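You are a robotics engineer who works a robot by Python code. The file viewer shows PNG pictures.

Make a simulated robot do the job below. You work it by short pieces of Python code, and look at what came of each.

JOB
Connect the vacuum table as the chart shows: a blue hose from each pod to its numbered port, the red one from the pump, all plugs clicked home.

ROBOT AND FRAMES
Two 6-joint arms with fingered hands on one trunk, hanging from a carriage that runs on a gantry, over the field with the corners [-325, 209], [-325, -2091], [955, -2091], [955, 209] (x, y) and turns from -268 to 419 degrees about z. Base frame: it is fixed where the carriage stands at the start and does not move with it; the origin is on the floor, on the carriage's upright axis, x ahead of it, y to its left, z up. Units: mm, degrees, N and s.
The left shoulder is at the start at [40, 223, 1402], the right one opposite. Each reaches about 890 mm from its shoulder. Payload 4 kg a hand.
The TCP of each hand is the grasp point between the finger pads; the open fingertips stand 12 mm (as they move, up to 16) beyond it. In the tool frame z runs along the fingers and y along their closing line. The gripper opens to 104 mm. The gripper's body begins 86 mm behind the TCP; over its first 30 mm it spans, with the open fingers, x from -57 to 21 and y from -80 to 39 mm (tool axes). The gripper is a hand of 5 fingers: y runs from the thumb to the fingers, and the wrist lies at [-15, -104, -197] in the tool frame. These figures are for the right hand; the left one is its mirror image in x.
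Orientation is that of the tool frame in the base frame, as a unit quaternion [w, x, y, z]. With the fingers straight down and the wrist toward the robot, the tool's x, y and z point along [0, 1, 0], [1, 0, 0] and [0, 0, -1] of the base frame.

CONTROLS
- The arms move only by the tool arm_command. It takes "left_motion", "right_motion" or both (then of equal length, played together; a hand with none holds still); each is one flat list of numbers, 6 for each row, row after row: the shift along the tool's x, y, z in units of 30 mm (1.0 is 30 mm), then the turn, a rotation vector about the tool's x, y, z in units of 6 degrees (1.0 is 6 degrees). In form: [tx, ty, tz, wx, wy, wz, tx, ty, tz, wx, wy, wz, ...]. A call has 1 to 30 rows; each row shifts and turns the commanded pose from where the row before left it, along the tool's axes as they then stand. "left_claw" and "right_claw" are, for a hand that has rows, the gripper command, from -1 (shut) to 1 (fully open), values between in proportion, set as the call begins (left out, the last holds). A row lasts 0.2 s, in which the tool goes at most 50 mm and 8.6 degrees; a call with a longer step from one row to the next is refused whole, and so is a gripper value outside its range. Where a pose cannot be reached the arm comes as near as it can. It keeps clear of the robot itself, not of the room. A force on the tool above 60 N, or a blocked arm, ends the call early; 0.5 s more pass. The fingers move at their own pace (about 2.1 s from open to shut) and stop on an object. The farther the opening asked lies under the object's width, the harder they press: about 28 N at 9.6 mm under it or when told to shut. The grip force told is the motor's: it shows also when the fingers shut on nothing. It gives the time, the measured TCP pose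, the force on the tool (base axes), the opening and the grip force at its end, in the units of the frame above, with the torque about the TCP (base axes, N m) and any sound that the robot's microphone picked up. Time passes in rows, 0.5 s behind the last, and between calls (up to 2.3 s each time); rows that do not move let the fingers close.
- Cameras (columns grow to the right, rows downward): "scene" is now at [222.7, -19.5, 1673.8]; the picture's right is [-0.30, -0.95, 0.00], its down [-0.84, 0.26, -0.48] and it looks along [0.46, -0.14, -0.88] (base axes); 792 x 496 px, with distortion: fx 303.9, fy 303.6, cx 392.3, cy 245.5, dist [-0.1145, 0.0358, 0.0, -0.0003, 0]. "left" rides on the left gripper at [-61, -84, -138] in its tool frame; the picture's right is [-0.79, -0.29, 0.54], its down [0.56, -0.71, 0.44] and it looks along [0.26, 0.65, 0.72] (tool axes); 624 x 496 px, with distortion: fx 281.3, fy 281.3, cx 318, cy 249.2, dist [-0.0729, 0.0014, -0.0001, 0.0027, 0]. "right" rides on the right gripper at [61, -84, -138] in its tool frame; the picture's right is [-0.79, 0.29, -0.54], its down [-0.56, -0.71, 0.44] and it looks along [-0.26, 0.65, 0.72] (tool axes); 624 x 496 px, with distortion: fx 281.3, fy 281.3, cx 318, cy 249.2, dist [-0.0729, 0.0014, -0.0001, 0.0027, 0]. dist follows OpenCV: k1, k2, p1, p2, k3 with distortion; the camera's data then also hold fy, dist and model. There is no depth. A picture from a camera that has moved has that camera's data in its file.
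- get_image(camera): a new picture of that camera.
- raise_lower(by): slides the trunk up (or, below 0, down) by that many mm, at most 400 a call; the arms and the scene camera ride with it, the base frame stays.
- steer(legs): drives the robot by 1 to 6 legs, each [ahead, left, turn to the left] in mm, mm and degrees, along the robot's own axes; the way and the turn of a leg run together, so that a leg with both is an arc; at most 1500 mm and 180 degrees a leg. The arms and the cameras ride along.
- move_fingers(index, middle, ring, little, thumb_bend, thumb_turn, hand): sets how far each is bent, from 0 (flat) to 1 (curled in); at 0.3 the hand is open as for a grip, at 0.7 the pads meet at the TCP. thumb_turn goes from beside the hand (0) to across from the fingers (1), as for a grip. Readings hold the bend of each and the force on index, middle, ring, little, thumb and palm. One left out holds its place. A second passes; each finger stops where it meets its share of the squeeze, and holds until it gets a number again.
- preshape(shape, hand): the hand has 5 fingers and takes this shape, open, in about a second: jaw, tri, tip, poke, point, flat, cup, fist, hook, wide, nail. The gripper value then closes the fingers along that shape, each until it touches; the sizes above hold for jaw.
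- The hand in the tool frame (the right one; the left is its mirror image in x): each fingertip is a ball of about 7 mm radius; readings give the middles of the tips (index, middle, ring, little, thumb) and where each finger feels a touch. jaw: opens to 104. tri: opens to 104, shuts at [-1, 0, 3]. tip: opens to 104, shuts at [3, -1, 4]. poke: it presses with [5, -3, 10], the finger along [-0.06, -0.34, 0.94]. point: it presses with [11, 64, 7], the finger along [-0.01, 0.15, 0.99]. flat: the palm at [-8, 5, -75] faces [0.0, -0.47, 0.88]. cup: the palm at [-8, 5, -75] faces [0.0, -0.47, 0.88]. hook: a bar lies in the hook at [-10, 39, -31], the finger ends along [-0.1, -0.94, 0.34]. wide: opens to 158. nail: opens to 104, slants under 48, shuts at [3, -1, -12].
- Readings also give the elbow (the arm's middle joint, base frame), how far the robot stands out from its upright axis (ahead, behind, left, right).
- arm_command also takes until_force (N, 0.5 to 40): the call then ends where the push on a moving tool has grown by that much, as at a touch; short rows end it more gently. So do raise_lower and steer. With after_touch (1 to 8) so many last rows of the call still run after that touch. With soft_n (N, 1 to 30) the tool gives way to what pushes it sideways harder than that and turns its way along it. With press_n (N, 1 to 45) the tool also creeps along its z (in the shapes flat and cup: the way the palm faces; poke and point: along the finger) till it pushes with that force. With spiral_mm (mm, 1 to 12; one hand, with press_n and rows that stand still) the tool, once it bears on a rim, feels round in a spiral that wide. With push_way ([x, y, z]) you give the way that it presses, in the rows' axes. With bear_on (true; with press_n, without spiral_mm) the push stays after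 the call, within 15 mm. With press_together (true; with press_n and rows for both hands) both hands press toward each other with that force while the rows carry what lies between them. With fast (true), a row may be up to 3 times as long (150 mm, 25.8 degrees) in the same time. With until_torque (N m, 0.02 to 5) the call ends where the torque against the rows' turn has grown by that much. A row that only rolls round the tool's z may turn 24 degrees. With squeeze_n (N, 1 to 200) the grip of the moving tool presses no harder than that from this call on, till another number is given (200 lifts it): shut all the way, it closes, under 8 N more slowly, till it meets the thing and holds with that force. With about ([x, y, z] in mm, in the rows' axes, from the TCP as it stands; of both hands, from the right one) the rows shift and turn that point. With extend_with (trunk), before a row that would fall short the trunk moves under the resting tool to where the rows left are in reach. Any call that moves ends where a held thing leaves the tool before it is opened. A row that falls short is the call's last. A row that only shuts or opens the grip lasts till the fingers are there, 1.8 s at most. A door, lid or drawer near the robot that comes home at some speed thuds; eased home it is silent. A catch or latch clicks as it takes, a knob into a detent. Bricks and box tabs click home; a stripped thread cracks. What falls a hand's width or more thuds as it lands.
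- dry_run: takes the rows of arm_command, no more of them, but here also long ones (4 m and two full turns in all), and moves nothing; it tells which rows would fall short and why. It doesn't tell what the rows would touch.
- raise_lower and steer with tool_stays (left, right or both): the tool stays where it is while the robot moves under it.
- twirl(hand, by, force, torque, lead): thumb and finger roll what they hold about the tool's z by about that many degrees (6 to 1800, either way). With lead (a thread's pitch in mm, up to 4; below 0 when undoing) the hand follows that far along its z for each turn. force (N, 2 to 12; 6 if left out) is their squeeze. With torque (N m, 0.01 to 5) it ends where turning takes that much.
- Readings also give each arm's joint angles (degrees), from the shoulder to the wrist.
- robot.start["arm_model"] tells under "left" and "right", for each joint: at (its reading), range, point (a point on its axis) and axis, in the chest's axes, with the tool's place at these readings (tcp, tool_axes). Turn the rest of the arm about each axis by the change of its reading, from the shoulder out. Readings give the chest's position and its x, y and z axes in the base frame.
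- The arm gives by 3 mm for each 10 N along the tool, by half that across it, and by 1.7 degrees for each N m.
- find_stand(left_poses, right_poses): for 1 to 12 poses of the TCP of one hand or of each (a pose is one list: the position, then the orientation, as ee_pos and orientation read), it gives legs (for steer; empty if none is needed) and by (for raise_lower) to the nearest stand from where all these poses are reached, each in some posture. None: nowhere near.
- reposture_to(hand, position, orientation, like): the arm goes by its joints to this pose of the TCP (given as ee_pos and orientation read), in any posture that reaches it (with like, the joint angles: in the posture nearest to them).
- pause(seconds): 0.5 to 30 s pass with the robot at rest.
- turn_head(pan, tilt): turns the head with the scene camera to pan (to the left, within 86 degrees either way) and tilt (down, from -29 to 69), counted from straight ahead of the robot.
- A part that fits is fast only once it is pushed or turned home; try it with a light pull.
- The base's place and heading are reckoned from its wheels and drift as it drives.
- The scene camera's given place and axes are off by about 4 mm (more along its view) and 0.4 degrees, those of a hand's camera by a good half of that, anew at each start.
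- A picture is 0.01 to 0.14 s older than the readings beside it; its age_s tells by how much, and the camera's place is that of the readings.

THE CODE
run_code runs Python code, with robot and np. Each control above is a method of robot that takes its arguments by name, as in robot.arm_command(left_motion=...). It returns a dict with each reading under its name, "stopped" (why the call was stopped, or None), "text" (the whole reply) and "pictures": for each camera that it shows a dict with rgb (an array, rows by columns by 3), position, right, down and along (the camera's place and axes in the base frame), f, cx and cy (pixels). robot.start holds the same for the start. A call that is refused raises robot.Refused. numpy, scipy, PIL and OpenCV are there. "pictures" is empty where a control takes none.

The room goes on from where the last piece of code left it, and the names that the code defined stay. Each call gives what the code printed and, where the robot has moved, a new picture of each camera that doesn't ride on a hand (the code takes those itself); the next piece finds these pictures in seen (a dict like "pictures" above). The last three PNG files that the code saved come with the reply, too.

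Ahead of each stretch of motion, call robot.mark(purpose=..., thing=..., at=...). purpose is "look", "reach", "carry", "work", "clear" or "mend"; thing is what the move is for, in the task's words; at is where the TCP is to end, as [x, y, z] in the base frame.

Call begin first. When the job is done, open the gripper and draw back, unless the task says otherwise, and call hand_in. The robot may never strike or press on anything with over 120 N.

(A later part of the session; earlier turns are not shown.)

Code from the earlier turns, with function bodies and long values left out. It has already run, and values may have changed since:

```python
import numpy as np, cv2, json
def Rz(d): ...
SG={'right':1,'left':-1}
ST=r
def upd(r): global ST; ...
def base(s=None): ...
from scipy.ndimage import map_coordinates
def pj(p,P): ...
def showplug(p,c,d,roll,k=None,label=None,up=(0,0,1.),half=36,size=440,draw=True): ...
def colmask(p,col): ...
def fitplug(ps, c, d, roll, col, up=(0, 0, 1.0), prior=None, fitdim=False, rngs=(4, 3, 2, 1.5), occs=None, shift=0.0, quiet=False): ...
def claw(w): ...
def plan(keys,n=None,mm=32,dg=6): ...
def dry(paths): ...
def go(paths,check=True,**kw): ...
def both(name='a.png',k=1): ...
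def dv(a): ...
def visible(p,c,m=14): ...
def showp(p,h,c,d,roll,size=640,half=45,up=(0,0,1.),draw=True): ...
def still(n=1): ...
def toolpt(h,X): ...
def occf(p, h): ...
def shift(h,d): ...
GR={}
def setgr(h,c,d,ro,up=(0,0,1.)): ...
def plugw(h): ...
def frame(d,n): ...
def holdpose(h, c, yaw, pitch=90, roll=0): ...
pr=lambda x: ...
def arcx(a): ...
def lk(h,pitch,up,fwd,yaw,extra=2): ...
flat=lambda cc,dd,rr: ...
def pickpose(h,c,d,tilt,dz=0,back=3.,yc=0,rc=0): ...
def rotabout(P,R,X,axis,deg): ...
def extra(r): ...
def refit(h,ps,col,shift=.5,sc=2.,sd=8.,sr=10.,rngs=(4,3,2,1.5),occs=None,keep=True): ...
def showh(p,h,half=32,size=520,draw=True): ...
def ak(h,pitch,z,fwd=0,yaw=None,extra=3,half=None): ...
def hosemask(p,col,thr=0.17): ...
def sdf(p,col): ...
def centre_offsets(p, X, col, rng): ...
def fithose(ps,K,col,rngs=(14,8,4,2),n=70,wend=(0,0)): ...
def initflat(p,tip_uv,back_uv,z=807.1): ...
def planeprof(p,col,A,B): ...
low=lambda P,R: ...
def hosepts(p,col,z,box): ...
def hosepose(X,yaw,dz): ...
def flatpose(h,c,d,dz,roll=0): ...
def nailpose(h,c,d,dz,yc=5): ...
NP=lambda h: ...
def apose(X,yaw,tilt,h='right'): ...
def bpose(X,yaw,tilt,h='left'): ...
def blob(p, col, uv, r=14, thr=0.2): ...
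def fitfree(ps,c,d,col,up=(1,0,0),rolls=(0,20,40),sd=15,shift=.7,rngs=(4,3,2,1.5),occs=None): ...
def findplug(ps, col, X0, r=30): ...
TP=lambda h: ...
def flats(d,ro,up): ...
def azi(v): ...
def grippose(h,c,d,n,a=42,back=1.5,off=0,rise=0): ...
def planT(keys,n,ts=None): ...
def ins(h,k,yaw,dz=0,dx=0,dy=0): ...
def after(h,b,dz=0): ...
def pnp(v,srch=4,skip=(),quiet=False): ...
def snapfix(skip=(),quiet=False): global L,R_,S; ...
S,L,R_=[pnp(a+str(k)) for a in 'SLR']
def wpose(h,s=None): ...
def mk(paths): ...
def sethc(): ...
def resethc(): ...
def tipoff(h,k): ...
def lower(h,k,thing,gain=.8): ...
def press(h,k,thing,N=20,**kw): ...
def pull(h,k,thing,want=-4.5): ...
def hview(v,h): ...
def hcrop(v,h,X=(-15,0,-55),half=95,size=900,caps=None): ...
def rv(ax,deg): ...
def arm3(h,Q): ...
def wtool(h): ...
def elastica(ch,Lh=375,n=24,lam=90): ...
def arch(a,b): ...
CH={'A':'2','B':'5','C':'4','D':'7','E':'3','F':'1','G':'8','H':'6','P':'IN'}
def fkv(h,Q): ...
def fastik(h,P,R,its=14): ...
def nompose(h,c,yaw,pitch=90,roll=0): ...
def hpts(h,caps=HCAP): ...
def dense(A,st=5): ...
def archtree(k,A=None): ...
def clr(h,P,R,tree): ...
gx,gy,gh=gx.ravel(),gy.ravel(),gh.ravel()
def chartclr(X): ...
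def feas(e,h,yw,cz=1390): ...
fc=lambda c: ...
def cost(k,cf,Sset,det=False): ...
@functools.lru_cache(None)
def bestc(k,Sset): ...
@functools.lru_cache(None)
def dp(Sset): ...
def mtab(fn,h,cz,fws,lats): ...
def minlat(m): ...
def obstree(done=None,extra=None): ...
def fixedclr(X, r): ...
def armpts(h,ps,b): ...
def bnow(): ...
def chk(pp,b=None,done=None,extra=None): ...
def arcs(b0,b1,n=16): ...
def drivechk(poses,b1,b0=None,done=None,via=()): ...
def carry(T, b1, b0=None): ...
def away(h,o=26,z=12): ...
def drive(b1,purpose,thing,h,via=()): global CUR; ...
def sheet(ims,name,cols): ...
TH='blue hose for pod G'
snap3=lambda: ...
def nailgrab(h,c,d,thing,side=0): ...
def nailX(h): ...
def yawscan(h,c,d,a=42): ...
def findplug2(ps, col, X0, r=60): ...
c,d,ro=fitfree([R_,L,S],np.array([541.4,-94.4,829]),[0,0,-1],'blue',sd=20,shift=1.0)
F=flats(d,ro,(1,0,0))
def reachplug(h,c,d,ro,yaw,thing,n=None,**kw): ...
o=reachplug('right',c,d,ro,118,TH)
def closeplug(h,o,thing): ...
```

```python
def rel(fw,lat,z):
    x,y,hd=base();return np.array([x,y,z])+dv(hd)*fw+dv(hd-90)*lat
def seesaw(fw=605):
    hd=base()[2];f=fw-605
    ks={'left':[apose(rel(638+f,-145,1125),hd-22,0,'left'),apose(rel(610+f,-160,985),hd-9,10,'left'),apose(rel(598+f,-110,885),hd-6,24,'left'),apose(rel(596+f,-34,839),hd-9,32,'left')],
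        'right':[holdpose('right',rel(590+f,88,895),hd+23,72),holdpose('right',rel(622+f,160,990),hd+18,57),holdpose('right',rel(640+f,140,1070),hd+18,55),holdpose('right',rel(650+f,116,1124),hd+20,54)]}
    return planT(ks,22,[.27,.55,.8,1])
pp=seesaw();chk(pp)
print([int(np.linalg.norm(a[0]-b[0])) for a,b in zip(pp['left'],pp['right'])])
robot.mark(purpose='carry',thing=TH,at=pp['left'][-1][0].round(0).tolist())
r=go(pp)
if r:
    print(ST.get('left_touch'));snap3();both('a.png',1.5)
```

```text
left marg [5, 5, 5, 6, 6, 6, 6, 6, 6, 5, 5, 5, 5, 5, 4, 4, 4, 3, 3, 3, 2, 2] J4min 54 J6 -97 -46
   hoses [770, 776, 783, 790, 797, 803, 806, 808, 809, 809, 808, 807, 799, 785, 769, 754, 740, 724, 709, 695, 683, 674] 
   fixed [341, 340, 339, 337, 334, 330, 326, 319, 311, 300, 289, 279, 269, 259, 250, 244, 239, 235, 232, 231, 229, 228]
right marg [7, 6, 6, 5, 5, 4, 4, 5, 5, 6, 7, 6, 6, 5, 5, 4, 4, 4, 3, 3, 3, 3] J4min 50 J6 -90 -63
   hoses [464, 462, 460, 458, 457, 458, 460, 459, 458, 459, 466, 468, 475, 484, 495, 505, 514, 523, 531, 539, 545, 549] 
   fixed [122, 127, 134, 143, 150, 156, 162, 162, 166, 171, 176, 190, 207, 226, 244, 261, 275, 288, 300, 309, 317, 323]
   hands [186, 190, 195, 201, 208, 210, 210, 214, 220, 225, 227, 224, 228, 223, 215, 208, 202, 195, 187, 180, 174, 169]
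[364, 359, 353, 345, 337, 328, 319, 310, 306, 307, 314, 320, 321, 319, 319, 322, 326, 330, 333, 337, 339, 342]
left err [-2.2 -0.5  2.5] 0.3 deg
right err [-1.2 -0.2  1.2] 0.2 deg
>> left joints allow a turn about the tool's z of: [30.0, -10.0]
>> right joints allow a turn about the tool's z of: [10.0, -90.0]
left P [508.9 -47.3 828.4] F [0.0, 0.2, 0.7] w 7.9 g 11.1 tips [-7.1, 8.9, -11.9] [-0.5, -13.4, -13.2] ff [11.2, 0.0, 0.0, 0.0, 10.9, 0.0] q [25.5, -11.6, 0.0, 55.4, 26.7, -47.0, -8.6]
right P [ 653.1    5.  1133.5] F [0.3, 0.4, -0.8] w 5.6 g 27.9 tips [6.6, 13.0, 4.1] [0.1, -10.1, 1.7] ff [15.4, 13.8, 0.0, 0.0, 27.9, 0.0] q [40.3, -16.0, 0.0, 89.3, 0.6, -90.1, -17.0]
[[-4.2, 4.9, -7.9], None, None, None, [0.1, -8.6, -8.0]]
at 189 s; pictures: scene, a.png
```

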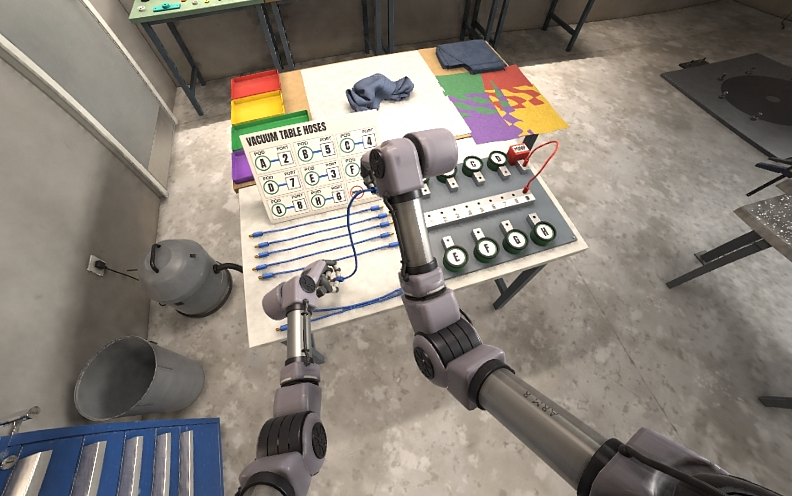

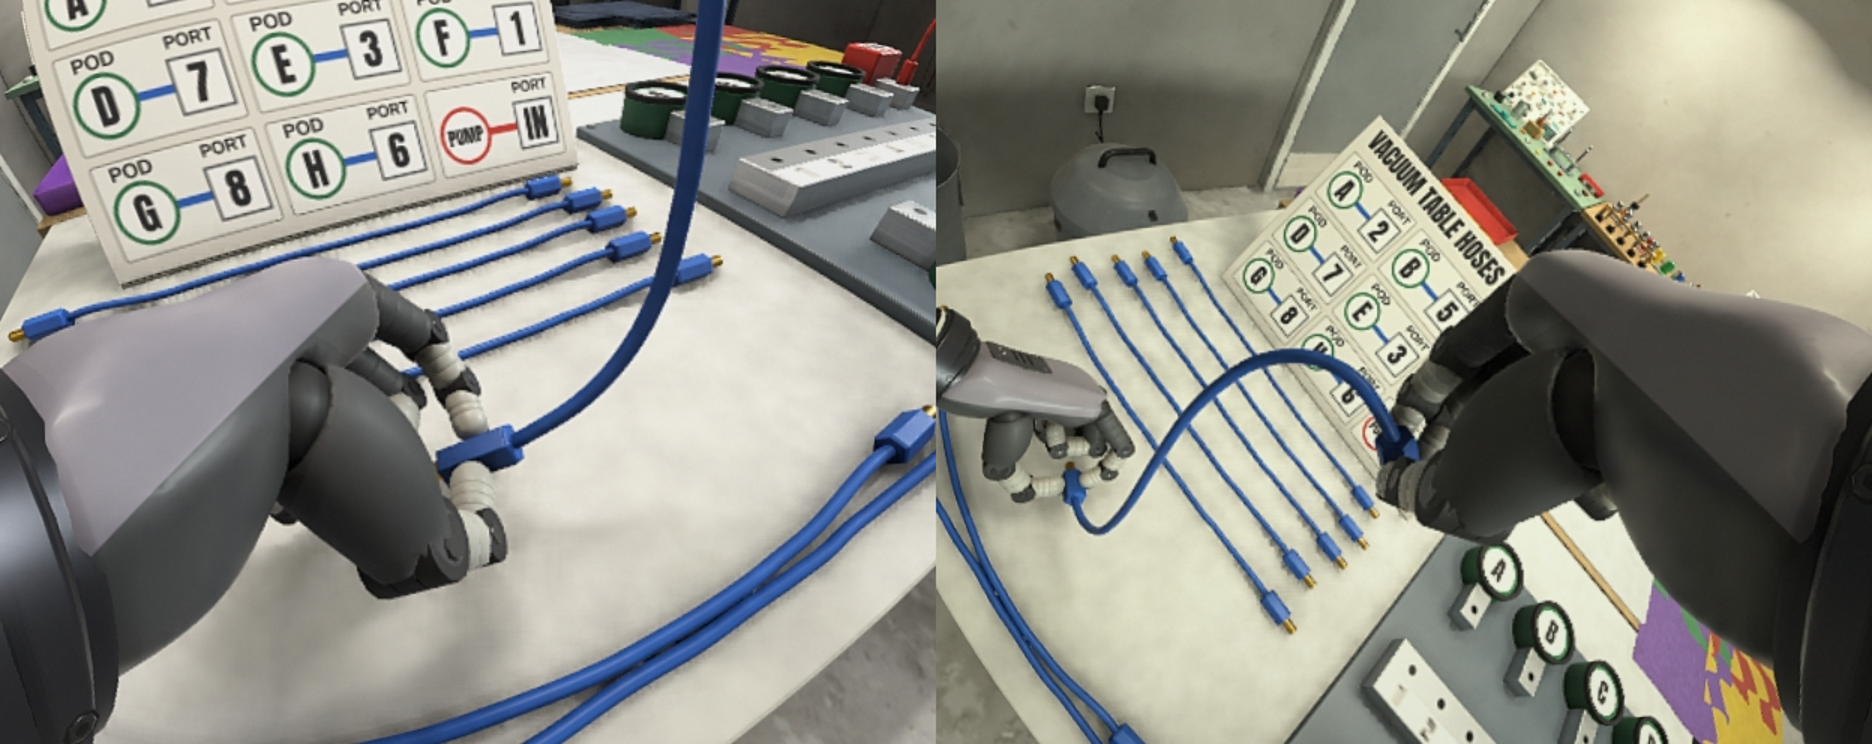

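```python
def letstand(thing,fw=605):
    hd=base()[2];T=bpose(rel(fw-12,-52,856),hd-12,38,'left');a=plan({'left':[T]},n=4)['left']
    robot.mark(purpose='clear',thing=thing,at=T[0].round(0).tolist())
    r=go({'left':[wpose('left')]*3+a},left_claw=claw(42),squeeze_n=200)
    if r: r=upd(robot.preshape(shape='tri',hand='left'));snap3();both('b.png',1.2)
letstand(TH)
```

```text
left err [ 0.9  0.5 -1.3] 0.6 deg
>> left joints allow a turn about the tool's z of: [30.0, -30.0]
left P [489.4 -49.  858.9] F [-0.4, -0.5, 0.4] w 41.4 g 0.0 tips [-7.7, 28.1, -12.1] [0.5, -30.5, -13.1] ff [0.1, 0.0, 0.1, 0.0, 0.1, 0.0] q [25.9, -7.1, 0.0, 60.8, 37.1, -56.6, -10.3]
at 193 s; pictures: scene, b.png
```

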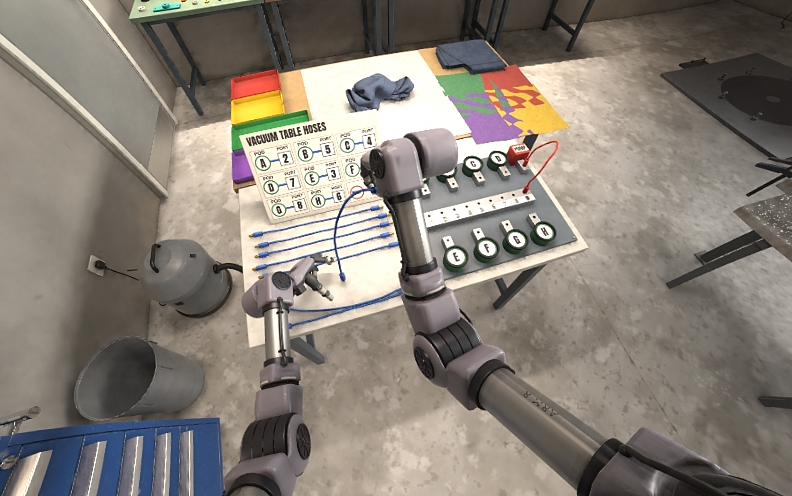

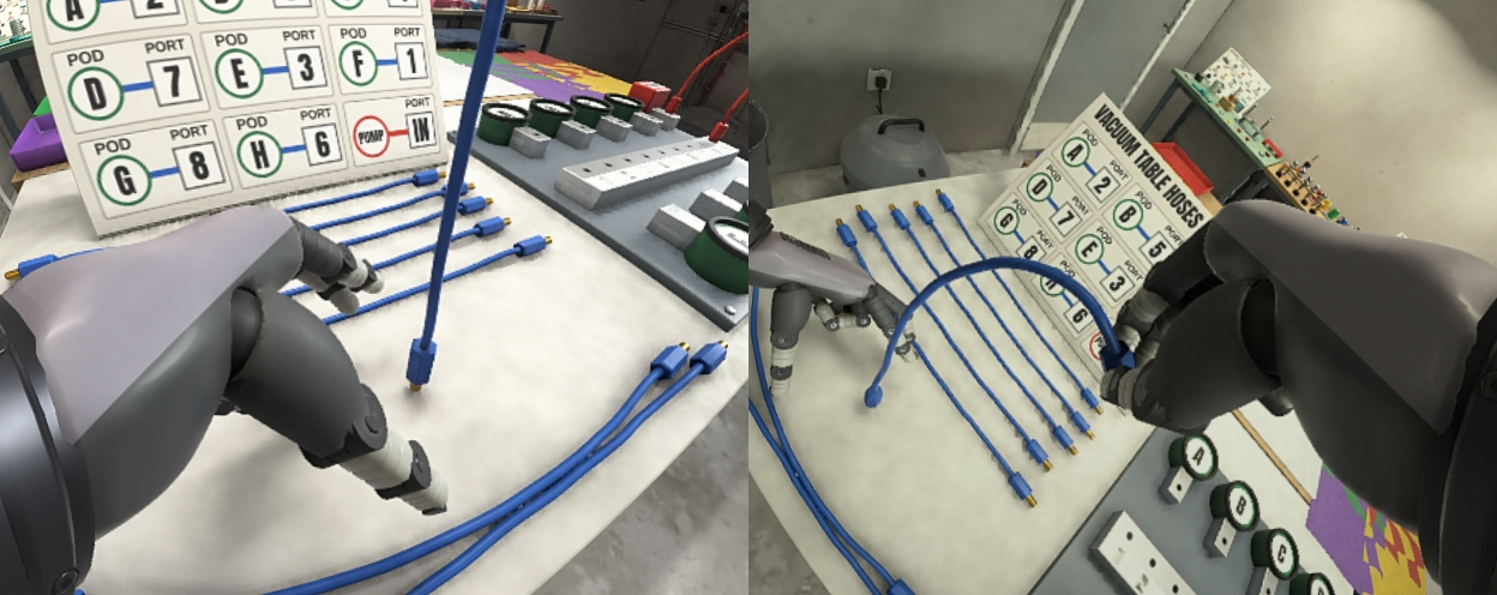

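```python
def findstand(ps,X0,r=90):
    g=np.stack(np.meshgrid(np.arange(-r,r+1,2.),np.arange(-r,r+1,2.),[826.,832,838],indexing='ij'),-1).reshape(-1,3)+[X0[0],X0[1],0];sc=0
    for p in ps:
        M=np.clip(colmask(p,'blue')/.25,0,1);w=g-p['position'];w/=np.linalg.norm(w,axis=1)[:,None];e1=np.cross(w,[0,0,1.]);e1/=np.linalg.norm(e1,axis=1)[:,None];e2=np.cross(w,e1);s=0
        for a,b,z in[(0,0,0),(0,0,9),(0,0,-9),(5.5,0,0),(-5.5,0,0),(5.5,0,8),(-5.5,0,8),(5.5,0,-8),(-5.5,0,-8),(0,5,0),(0,-5,0)]:
            uv=pj(p,g+e1*a+e2*b+[0,0,z]);s=s+map_coordinates(M,[uv[:,1],uv[:,0]],order=1)
        sc=sc+s/11
    i=sc.argmax();return g[i],sc[i]/len(ps)
def measure(h,X0):
    own,oth=(R_,L) if h=='right' else (L,R_)
    X,s=findstand([L,R_,S],X0);print(X,s)
    c,d,ro=fitfree([own,oth,S],X,[0,0,-1],'blue',sd=20,shift=1.0)
    print('tip',c+d*27.8,'lean',np.degrees(np.arccos(-d[2])))
    sheet([showplug(p,c,d,ro,up=(1,0,0),size=500,half=30) for p in(L,R_,S)],'a.png',3)
    print('flats',[round(azi(n)) for n in flats(d,ro,(1,0,0))]);yawscan(h,c,d,40);return c,d,ro
c,d,ro=measure('left',rel(605,0,828))
```

```text
[523.31 -38.51 826.  ] 0.8676373116571542
  roll0 0 -> -14 [522.4 -39.7 828.1] [-0.02 -0.06 -1.  ] 69.3
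  roll0 20 -> 43 [522.3 -39.7 828.3] [-0.02 -0.06 -1.  ] 75.3
  roll0 40 -> 43 [522.3 -39.7 828.3] [-0.02 -0.06 -1.  ] 75.3
tip [521.78 -41.45 800.51] lean 3.7573924718882385
flats [-43, -103, -163, 137, 77, 17]
[(72, 11, 28, 816), (78, 7, 42, 816), (84, 4, 49, 816), (90, 1, 54, 816), (96, -1, 57, 816)]
at 193 s; pictures: a.png
```

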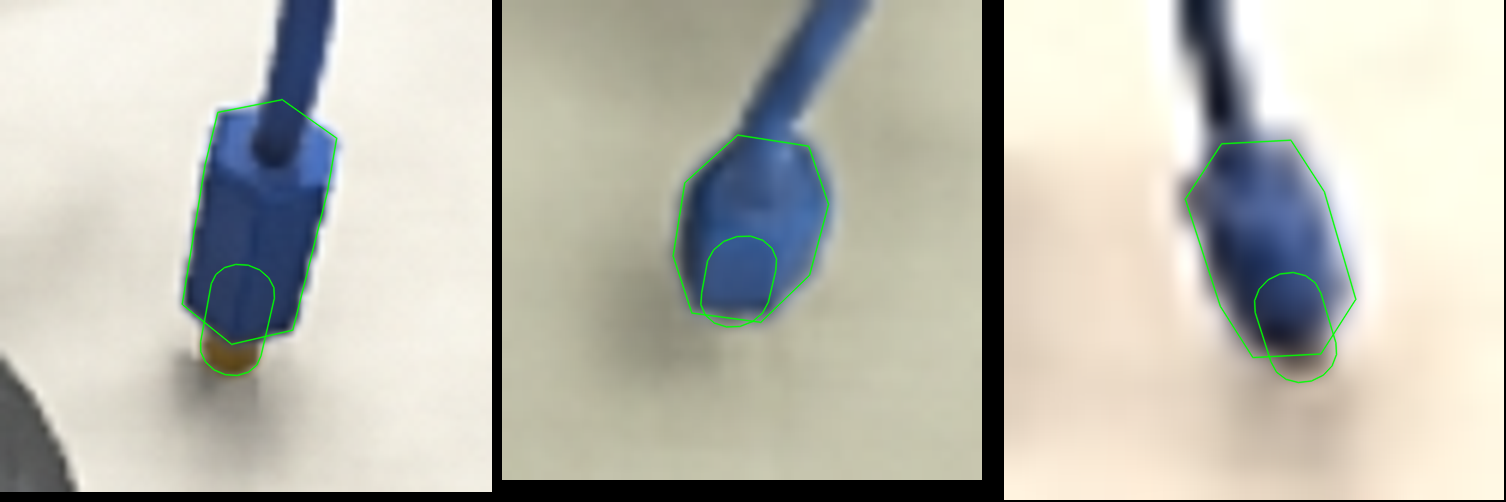

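```python
o=reachplug('left',c,d,ro,77,TH)
```

```text
left marg [7, 9, 10, 10, 10, 9, 8] J4min 39 J6 -55 -50
   hoses [693, 691, 686, 681, 673, 666, 661] 
   fixed [231, 222, 215, 212, 212, 214, 216]
left err [ 1.6 -0.5 -0.8] 0.4 deg
>> left joints allow a turn about the tool's z of: [10.0, -70.0]
left P [523.  -38.5 834. ] F [-0.6, -0.2, -0.4] w 33.5 g 0.1 tips [-7.3, 21.9, 4.4] [-0.6, -24.9, 3.1] ff [0.0, 0.0, 0.0, 0.0, 0.0, 0.1] q [34.6, -8.8, 0.0, 41.6, 40.5, -50.1, -14.6]
c [521.99 -39.57 828.1 ] d [-0.03 -0.07 -1.  ] roll 45 n [22, 22] sd [0.5 0.5 1.  0.5 0.5 1.4] rms 0.38 [ 0.1  0.2  0.5 -0.3]
in tool [ 4.4 -0.9  4.1] [ 0.65 -0.02  0.76] [[-7.3, 21.9, 4.4], [9.9, 22.1, 4.5], [25.3, -7.2, -56.0], [41.9, -8.6, -61.4], [-0.6, -24.9, 3.1]]
at 195 s; pictures: scene, a.png
```

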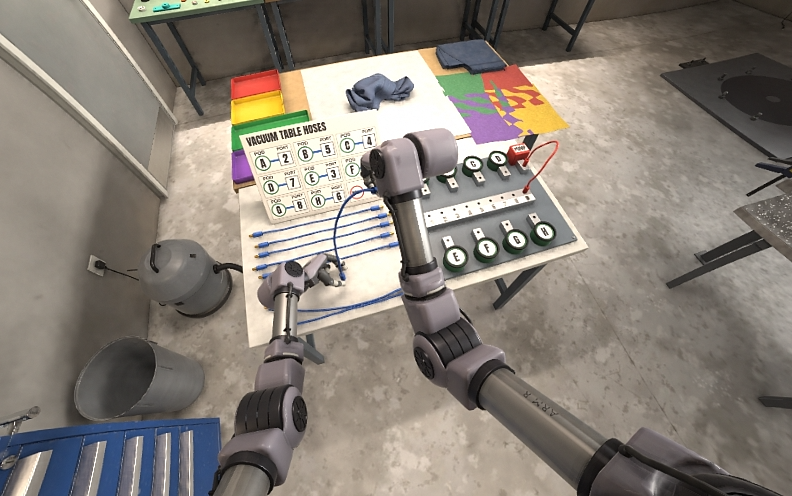

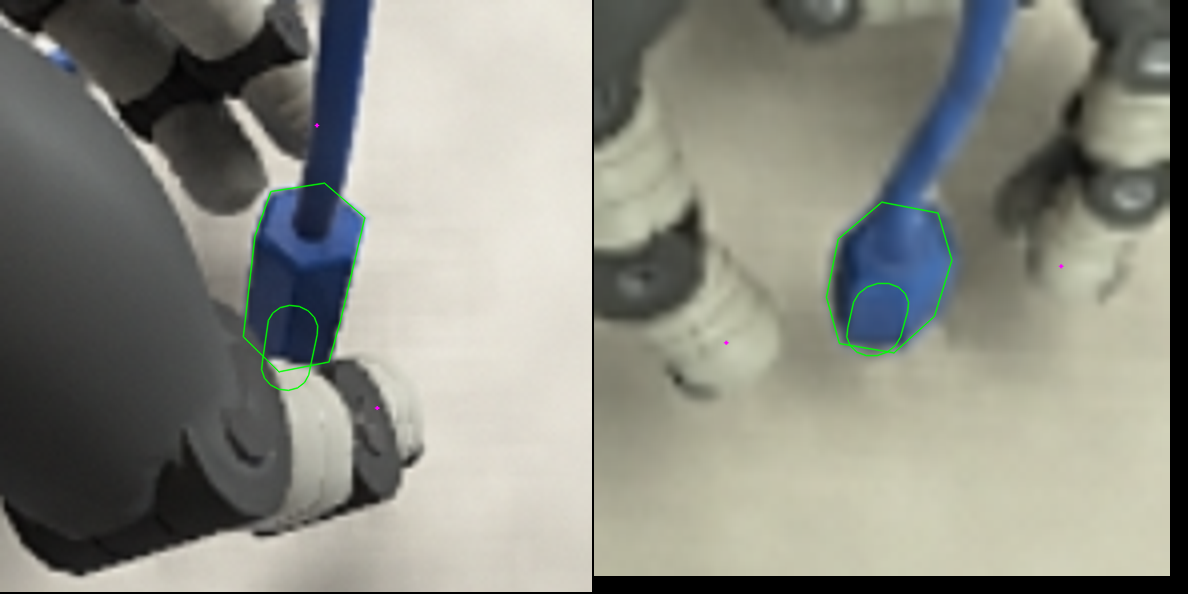

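```python
closeplug('left',o,TH)
def stands(k,hp,y1,y2,near=None,top=8):
    hv='left' if hp=='right' else 'right';m=np.minimum(feas(k,hp,y1),feas(CH[k],hv,y2)).astype(float)
    from scipy.ndimage import minimum_filter
    sh=(len(np.unique(gx)),len(np.unique(gy)),len(np.unique(gh)));mr=minimum_filter(m.reshape(sh),size=(3,3,1),mode='constant',cval=-30).ravel()
    x0,y0,h0=base() if near is None else near;dist=np.hypot(gx-x0,gy-y0)+3*abs(gh-h0)
    sc=np.minimum(mr,4)-dist/300;i=np.argsort(-sc)[:top]
    for j in i: print((int(gx[j]),int(gy[j]),int(gh[j])),round(m[j],1),round(mr[j],1),int(dist[j]))
for y1,y2 in((60,45),(75,45),(60,55)): print(y1,y2);stands('G','right',y1,y2,top=4)
```

```text
left err [-0.6  0.4  0.1] 0.0 deg
>> left joints allow a turn about the tool's z of: [10.0, -70.0]
left P [520.6 -38.  834.7] F [0.2, -0.6, -0.9] w 7.5 g 27.7 tips [-6.4, 10.6, 4.2] [1.2, -12.0, 2.6] ff [15.5, 12.3, 0.0, 0.0, 27.4, 0.0] q [34.6, -8.6, 0.0, 41.9, 40.5, -50.4, -14.5]
[[-6.4, 10.6, 4.2], [9.8, 9.1, 3.2], [25.6, -7.3, -60.4], [42.5, -9.6, -65.3], [1.2, -12.0, 2.6]] [[-6.0, 6.9, 4.7], [8.0, 6.5, 8.2], None, None, [2.0, -7.5, 1.8]]
left in hand [ 2.9 -0.8  6.2] [ 0.65 -0.02  0.76] [-0.65 -0.54  0.54]
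c [522.29 -36.69 829.36] d [ 0.04 -0.14 -0.99] roll 3 n [11, 20] sd [0.4 0.5 1.  0.7 1.1 3. ] rms 0.52 [-0.1 -0.1 -0.1  0.1]
left in hand [2.3 2.  4.9] [ 0.58 -0.07  0.81] [-0.69 -0.57  0.45]
60 45
(600, -340, 30) 0.5 -3.4 489
(600, -325, 30) 0.8 -3.4 504
(630, -325, 35) -0.6 -3.5 495
(600, -310, 30) 1.3 -3.4 519
75 45
(675, -385, 40) 0.7 -1.7 440
(675, -370, 40) 0.8 -1.7 453
(645, -340, 35) 1.0 -1.7 485
(660, -370, 40) 2.2 -2.2 447
60 55
(615, -325, 30) -1.5 -4.2 507
(600, -295, 25) -1.7 -4.1 548
(615, -340, 30) -1.8 -4.4 492
(615, -355, 30) -2.0 -4.5 477
at 197 s; pictures: scene, a.png
```

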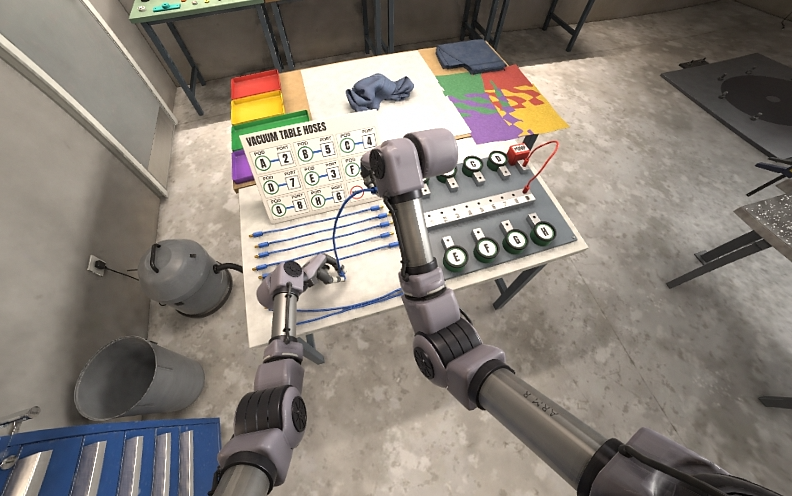

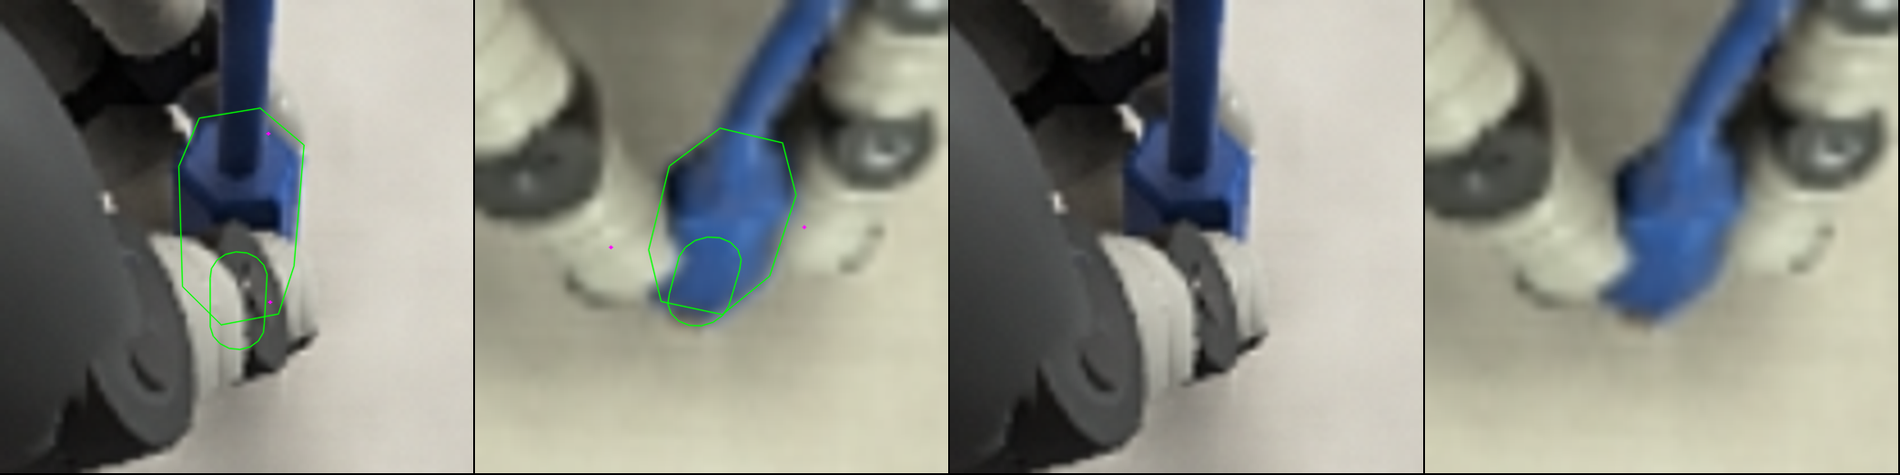

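```python
for y1,y2 in((85,45),(85,35),(75,35),(95,45),(95,55)): print(y1,y2);stands('G','right',y1,y2,top=3)
def inschk(h,e,yaws,b,done=None):
    T=obstree(done);C=np.array([b[0],b[1],b[3]]);A=Rz(b[2]);o=[]
    for y in yaws:
        ps=[ins(h,e,y,dz=z) for z in(27,-5)];X,mg,Q=armpts(h,ps,b);W=[(x@A.T+C,r) for x,r in X]
        o.append((int(y),'m%d'%mg.min(),'J4 %d'%Q[1,2],'h%d'%min((T.query(x)[0]-r-3).min() for x,r in W),'f%d'%fixedclr(X[1][0]@A.T+C+[0,0,5],X[1][1])))
    print(h,e,o)
b1=(715,-405,46,1390)
inschk('left','8',range(30,66,5),b1);inschk('right','G',range(65,101,5),b1)
```

```text
85 45
(690, -385, 40) 2.2 -0.1 447
(675, -370, 40) 1.7 -0.9 453
(690, -370, 40) 1.3 -1.1 460
85 35
(675, -355, 40) 4.4 0.5 467
(690, -370, 40) 2.2 -0.1 460
(690, -355, 40) 2.3 -0.1 473
75 35
(630, -295, 30) 2.7 0.2 539
(630, -310, 30) 2.7 0.1 525
(645, -325, 35) 3.1 -0.1 499
95 45
(735, -400, 45) 1.9 -0.6 445
(765, -430, 50) 0.9 -1.7 427
(765, -415, 50) 0.6 -1.7 438
95 55
(765, -445, 50) 1.3 -1.4 417
(795, -460, 55) 0.3 -2.3 416
(750, -415, 45) -0.1 -2.8 443
left 8 [(30, 'm-99', 'J4 17', 'h13', 'f65'), (35, 'm7', 'J4 32', 'h14', 'f65'), (40, 'm5', 'J4 40', 'h16', 'f64'), (45, 'm2', 'J4 45', 'h17', 'f65'), (50, 'm0', 'J4 48', 'h17', 'f67'), (55, 'm-2', 'J4 49', 'h18', 'f70'), (60, 'm-4', 'J4 50', 'h18', 'f74'), (65, 'm-6', 'J4 49', 'h19', 'f79')]
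right G [(65, 'm-4', 'J4 75', 'h100', 'f8'), (70, 'm-2', 'J4 72', 'h95', 'f8'), (75, 'm-1', 'J4 69', 'h89', 'f8'), (80, 'm0', 'J4 64', 'h83', 'f8'), (85, 'm2', 'J4 59', 'h76', 'f8'), (90, 'm4', 'J4 53', 'h70', 'f8'), (95, 'm6', 'J4 45', 'h64', 'f9'), (100, 'm7', 'J4 33', 'h59', 'f9')]
at 197 s; pictures: none, as the robot has not moved
```

```python
b1=(700,-385,43,1390)
inschk('left','8',range(30,51,5),b1);inschk('right','G',range(75,96,5),b1)
TLd=holdpose('left',(1120,95,930),40);TRd=holdpose('right',(1190,-45,945),58,85,15)
TL,TR=carry(TLd,b1),carry(TRd,b1)
pp=plan({'left':[shift('left',[-3,2,30]),TL],'right':[TR]},n=10);chk(pp);drivechk({'left':TL,'right':TR},b1);print(dry(pp),TL[0],TR[0])
```

```text
left 8 [(30, 'm8', 'J4 34', 'h13', 'f65'), (35, 'm6', 'J4 42', 'h14', 'f65'), (40, 'm3', 'J4 47', 'h16', 'f64'), (45, 'm1', 'J4 50', 'h17', 'f65'), (50, 'm-1', 'J4 52', 'h17', 'f67')]
right G [(75, 'm0', 'J4 67', 'h89', 'f8'), (80, 'm1', 'J4 63', 'h83', 'f8'), (85, 'm2', 'J4 57', 'h76', 'f8'), (90, 'm4', 'J4 50', 'h70', 'f8'), (95, 'm6', 'J4 41', 'h64', 'f9')]
left marg [7, 7, 6, 5, 4, 3, 3, 3, 3, 4] J4min 44 J6 -58 -51
   hoses [662, 663, 664, 667, 672, 679, 688, 696, 703, 708] 
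   fixed [218, 221, 223, 228, 232, 236, 239, 241, 243, 243]
right marg [3, 2, 2, 3, 3, 4, 5, 6, 7, 8] J4min 89 J6 -89 -56
   hoses [547, 541, 534, 518, 500, 483, 469, 459, 453, 449] 
   fixed [317, 305, 290, 273, 257, 233, 211, 193, 178, 166]
   hands [182, 183, 182, 168, 159, 143, 131, 125, 125, 127]
drive x max 700 y max -384
left drive hoses [708, 661, 614, 565, 517, 468, 418, 368, 319, 269, 217, 166, 115, 64] 
   fixed [243, 218, 196, 177, 160, 145, 132, 114, 102, 93, 98, 93, 101, 101]
right drive hoses [449, 418, 388, 359, 322, 280, 240, 201, 166, 138, 116, 99, 92, 99] 
   fixed [166, 146, 127, 116, 104, 96, 96, 100, 95, 98, 91, 89, 88, 86]
(True, ['every row is in reach']) [475.38 -11.59 935.17] [629.16 -55.44 953.26]
at 197 s; pictures: scene
```

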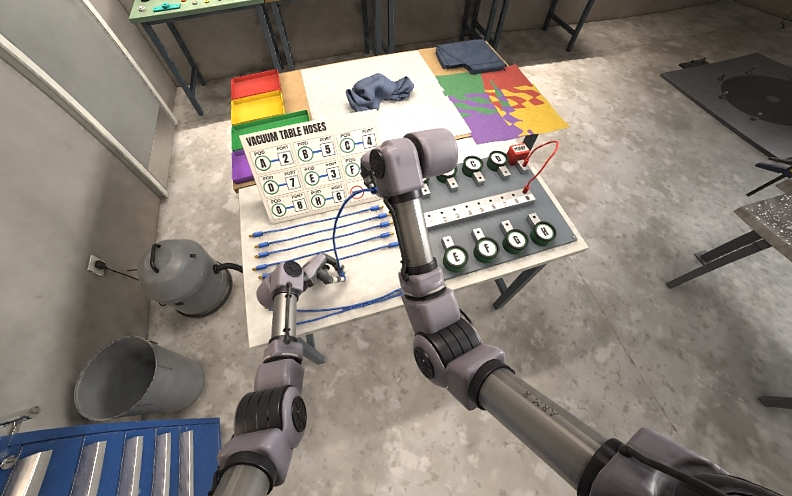

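```python
robot.mark(purpose='carry',thing=TH,at=TL[0].round(0).tolist())
r=go(pp,check=False)
drive(b1,'carry',TH,'left')
def look2(hs=('left','right'),skip=()):
    resethc();snapfix(skip=skip);sethc();ims=[]
    for h in hs:
        own,oth=(R_,L) if h=='right' else (L,R_)
        c,d,u=plugw(h);vis=visible(oth,c,12)
        refit(h,[own,oth] if vis else [own],'blue',occs=[occf(own,h),occf(oth,'left' if h=='right' else 'right')][:1+vis],shift=.3)
        ims+=[showh(own,h,size=480)]+([showh(oth,h,size=480),showh(oth,h,size=480,draw=False)] if vis else [showh(own,h,size=480,draw=False)]*2)
    sheet(ims,'a.png',3);both('b.png',1.3)
look2()
```

```text
left err [-0.3  1.9 -1.6] 0.6 deg
right err [ 0.1 -0.1 -3.5] 0.7 deg
>> left joints allow a turn about the tool's z of: [60.0, -20.0]
>> right joints allow a turn about the tool's z of: [20.0, -90.0]
left P [475.1  -9.7 933.6] F [0.3, 0.3, -0.7] w 6.8 g 27.8 tips [-6.4, 10.6, 4.2] [1.2, -12.0, 2.6] ff [15.7, 11.7, 0.0, 0.1, 26.9, 0.1] q [25.0, -9.1, 0.0, 73.7, 26.0, -57.8, 3.0]
right P [629.2 -55.5 949.8] F [1.6, -0.1, 0.1] w 5.2 g 28.4 tips [7.3, 12.0, 4.5] [-0.8, -11.3, 2.9] ff [15.2, 13.4, 0.0, 0.0, 28.0, 0.0] q [13.9, -3.2, 0.0, 89.6, 45.4, -56.8, -20.6]
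[ 700.7 -383.9   43.5 1390.5]
S76 n [-0.22  0.07 -0.41  0.   -0.01 -0.03] {'3': 0.1, '4': 0.7, '5': 0.1, '6': 0.1, '7': 0.1, '8': 0.1, 'A': 0.2, 'F': 0.5, 'G': 0.1, 'H': 0.1}
L76 n [-1.24 -0.81 -0.77  0.06 -0.29 -0.19] {'6': 0.2, '7': 0.1, '8': 0.1, 'C': 0.2, 'G': 1.0, 'H': 0.3}
R76 n [ 0.05 -1.59  0.55 -0.16 -0.06 -0.06] {'3': 0.1, '4': 0.1, '5': 0.0, '6': 0.0, '7': 0.0, '8': 0.1, 'A': 0.0, 'B': 0.4, 'C': 0.2, 'D': 0.2, 'G': 0.1, 'H': 0.1}
c [1114.73   98.02  928.95] d [-0.02 -0.1  -0.99] roll -4 n [13, 51] sd [0.3 0.3 0.4 0.4 1.  3. ] rms 0.85 [-0.  -0.  -0.   0.1]
left in hand [0.3 0.  6.9] [ 0.53 -0.15  0.84] [-0.77 -0.5   0.4 ]
c [1185.65  -39.86  943.92] d [ 0.27  0.14 -0.95] roll 1 n [8, 71] sd [0.2 0.2 0.2 0.4 0.3 1.4] rms 0.78 [ 0.2 -0.1 -0.1  0.2]
right in hand [-3.7  0.7  8. ] [-0.66 -0.11  0.74] [-0.09 -0.97 -0.22]
at 202 s; pictures: scene, a.png, b.png
```

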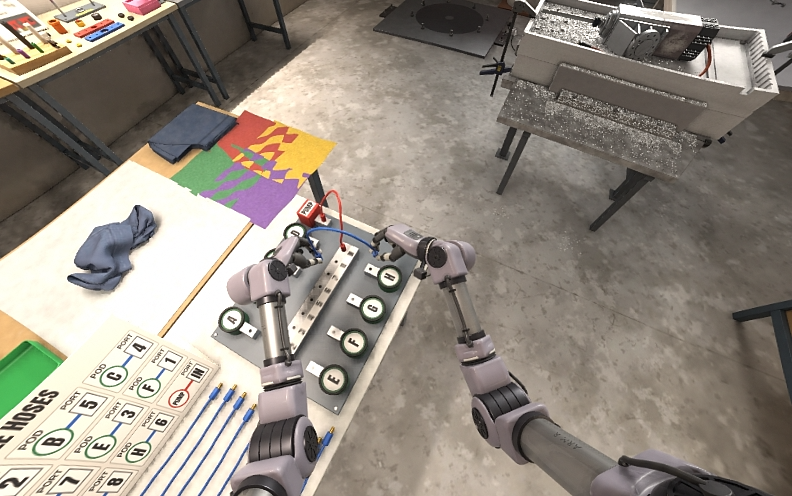

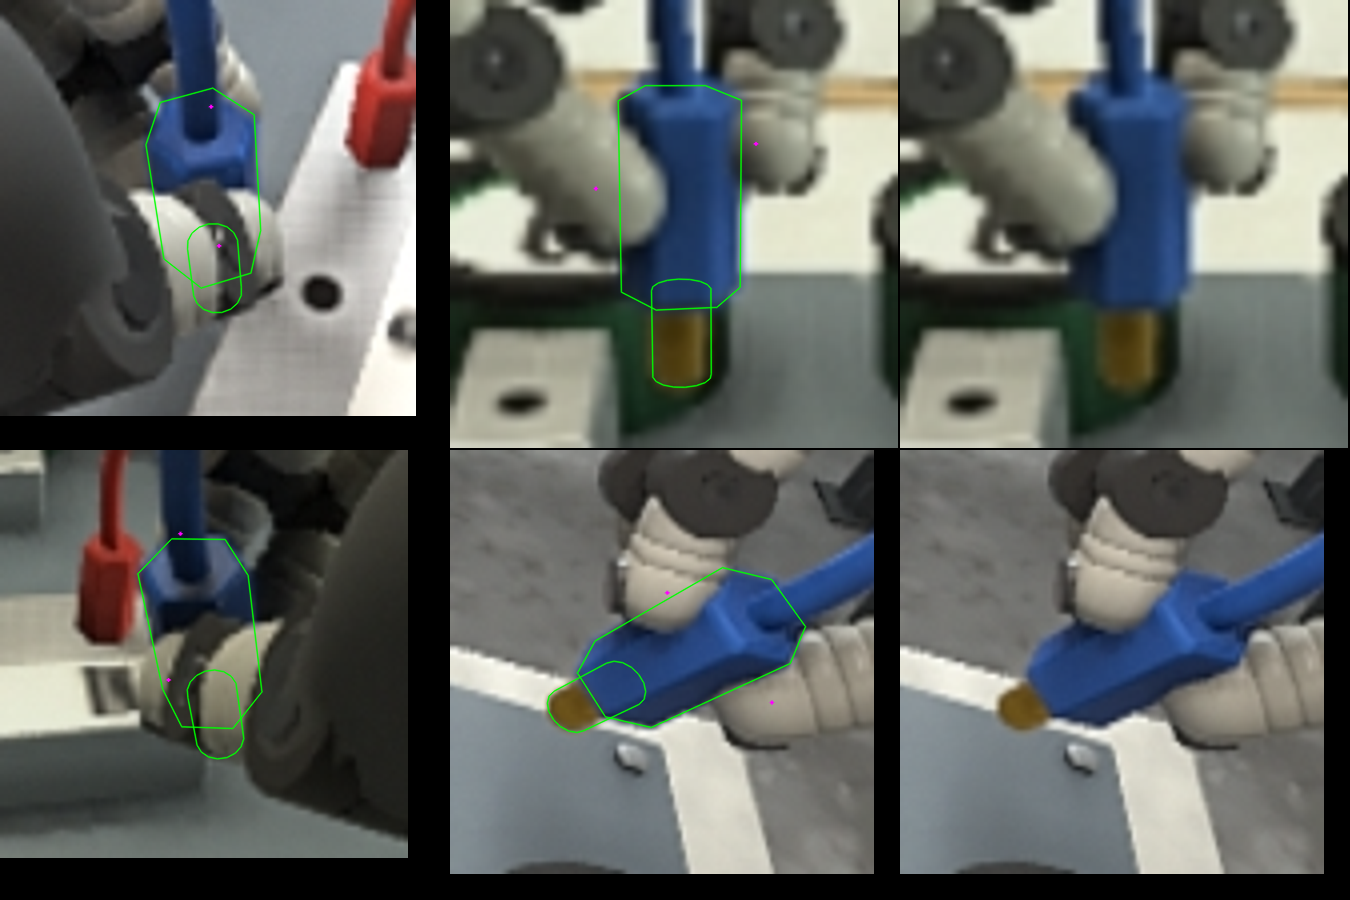

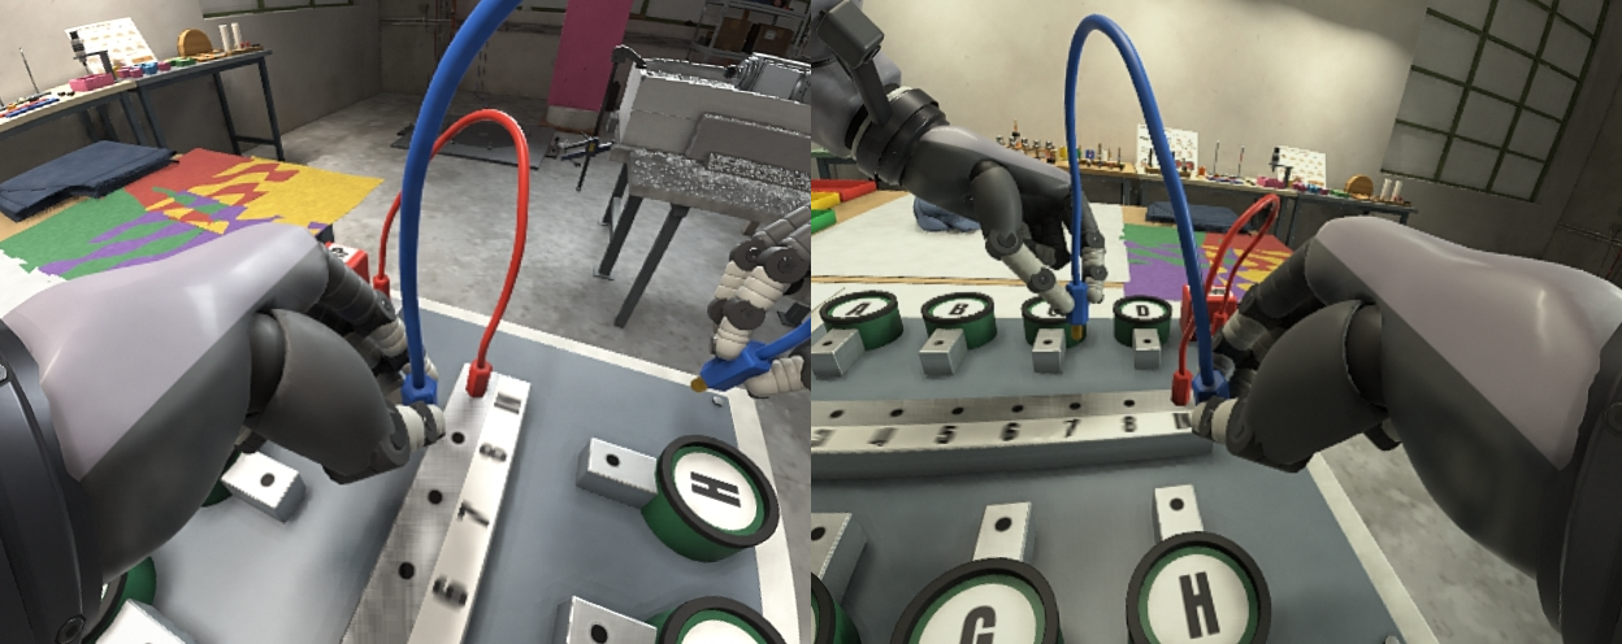

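```python
def hover(h,k,yaw,thing,other=None,n=None,via=()):
    T=ins(h,k,yaw,dz=13.6+12);ks={h:list(via)+[T]}
    if other: ks['left' if h=='right' else 'right']=other
    pp=plan(ks,n=n)
    if len(pp[h])<5: pp=plan(ks,n=5)
    chk(pp);robot.mark(purpose='carry',thing=thing,at=T[0].round(0).tolist())
    r=go(pp)
    if r: look2([h],skip=(k,));print('tip',tipoff(h,k))
    return r
hover('left','8',40,'blue plug to port 8');
```

```text
left marg [4, 3, 2, 2, 1] J4min 58 J6 -55 -42
   hoses [64, 53, 40, 29, 23] 
   fixed [93, 88, 85, 83, 83]
left err [-0.3  1.5 -0.4] 0.2 deg
>> left joints allow a turn about the tool's z of: [40.0, 0.0]
left P [1151.9   87.7  885.7] F [-0.1, -0.1, -0.8] w 6.2 g 28.1 tips [-5.7, 10.3, 3.5] [0.3, -11.9, 2.2] ff [16.3, 12.7, 0.0, 0.0, 27.2, 0.1] q [28.5, -12.8, 0.0, 57.9, 24.6, -42.2, -5.2]
S77 n [-0.11  0.08 -0.07  0.01 -0.02 -0.07] {'1': 0.2, '6': 0.0, '7': 0.0, 'A': 0.1, 'F': 0.3, 'G': 0.1, 'H': 0.1}
L77 n [-1.12  0.18 -0.23 -0.02 -0.17 -0.12] {'7': 0.1, 'H': 0.1}
R77 n [-0.03 -1.43  0.5  -0.13 -0.04 -0.06] {'3': 0.1, '4': 0.1, '5': 0.1, '6': 0.0, '7': 0.1, 'A': 0.1, 'B': 0.1, 'C': 0.2, 'G': 0.1, 'H': 0.1}
c [1154.17   83.85  880.66] d [ 0.02  0.01 -1.  ] roll 9 n [16, 39] sd [0.3 0.3 0.4 0.4 0.7 2.1] rms 0.75 [ 0.  -0.1 -0.1  0.1]
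left in hand [-1.2 -0.4  5.4] [ 0.53 -0.12  0.84] [-0.69 -0.63  0.35]
tip (array([-0.4,  0.2, 12.5]), array([ 0.02,  0.01, -1.  ]))
at 204 s; pictures: scene, a.png, b.png
```

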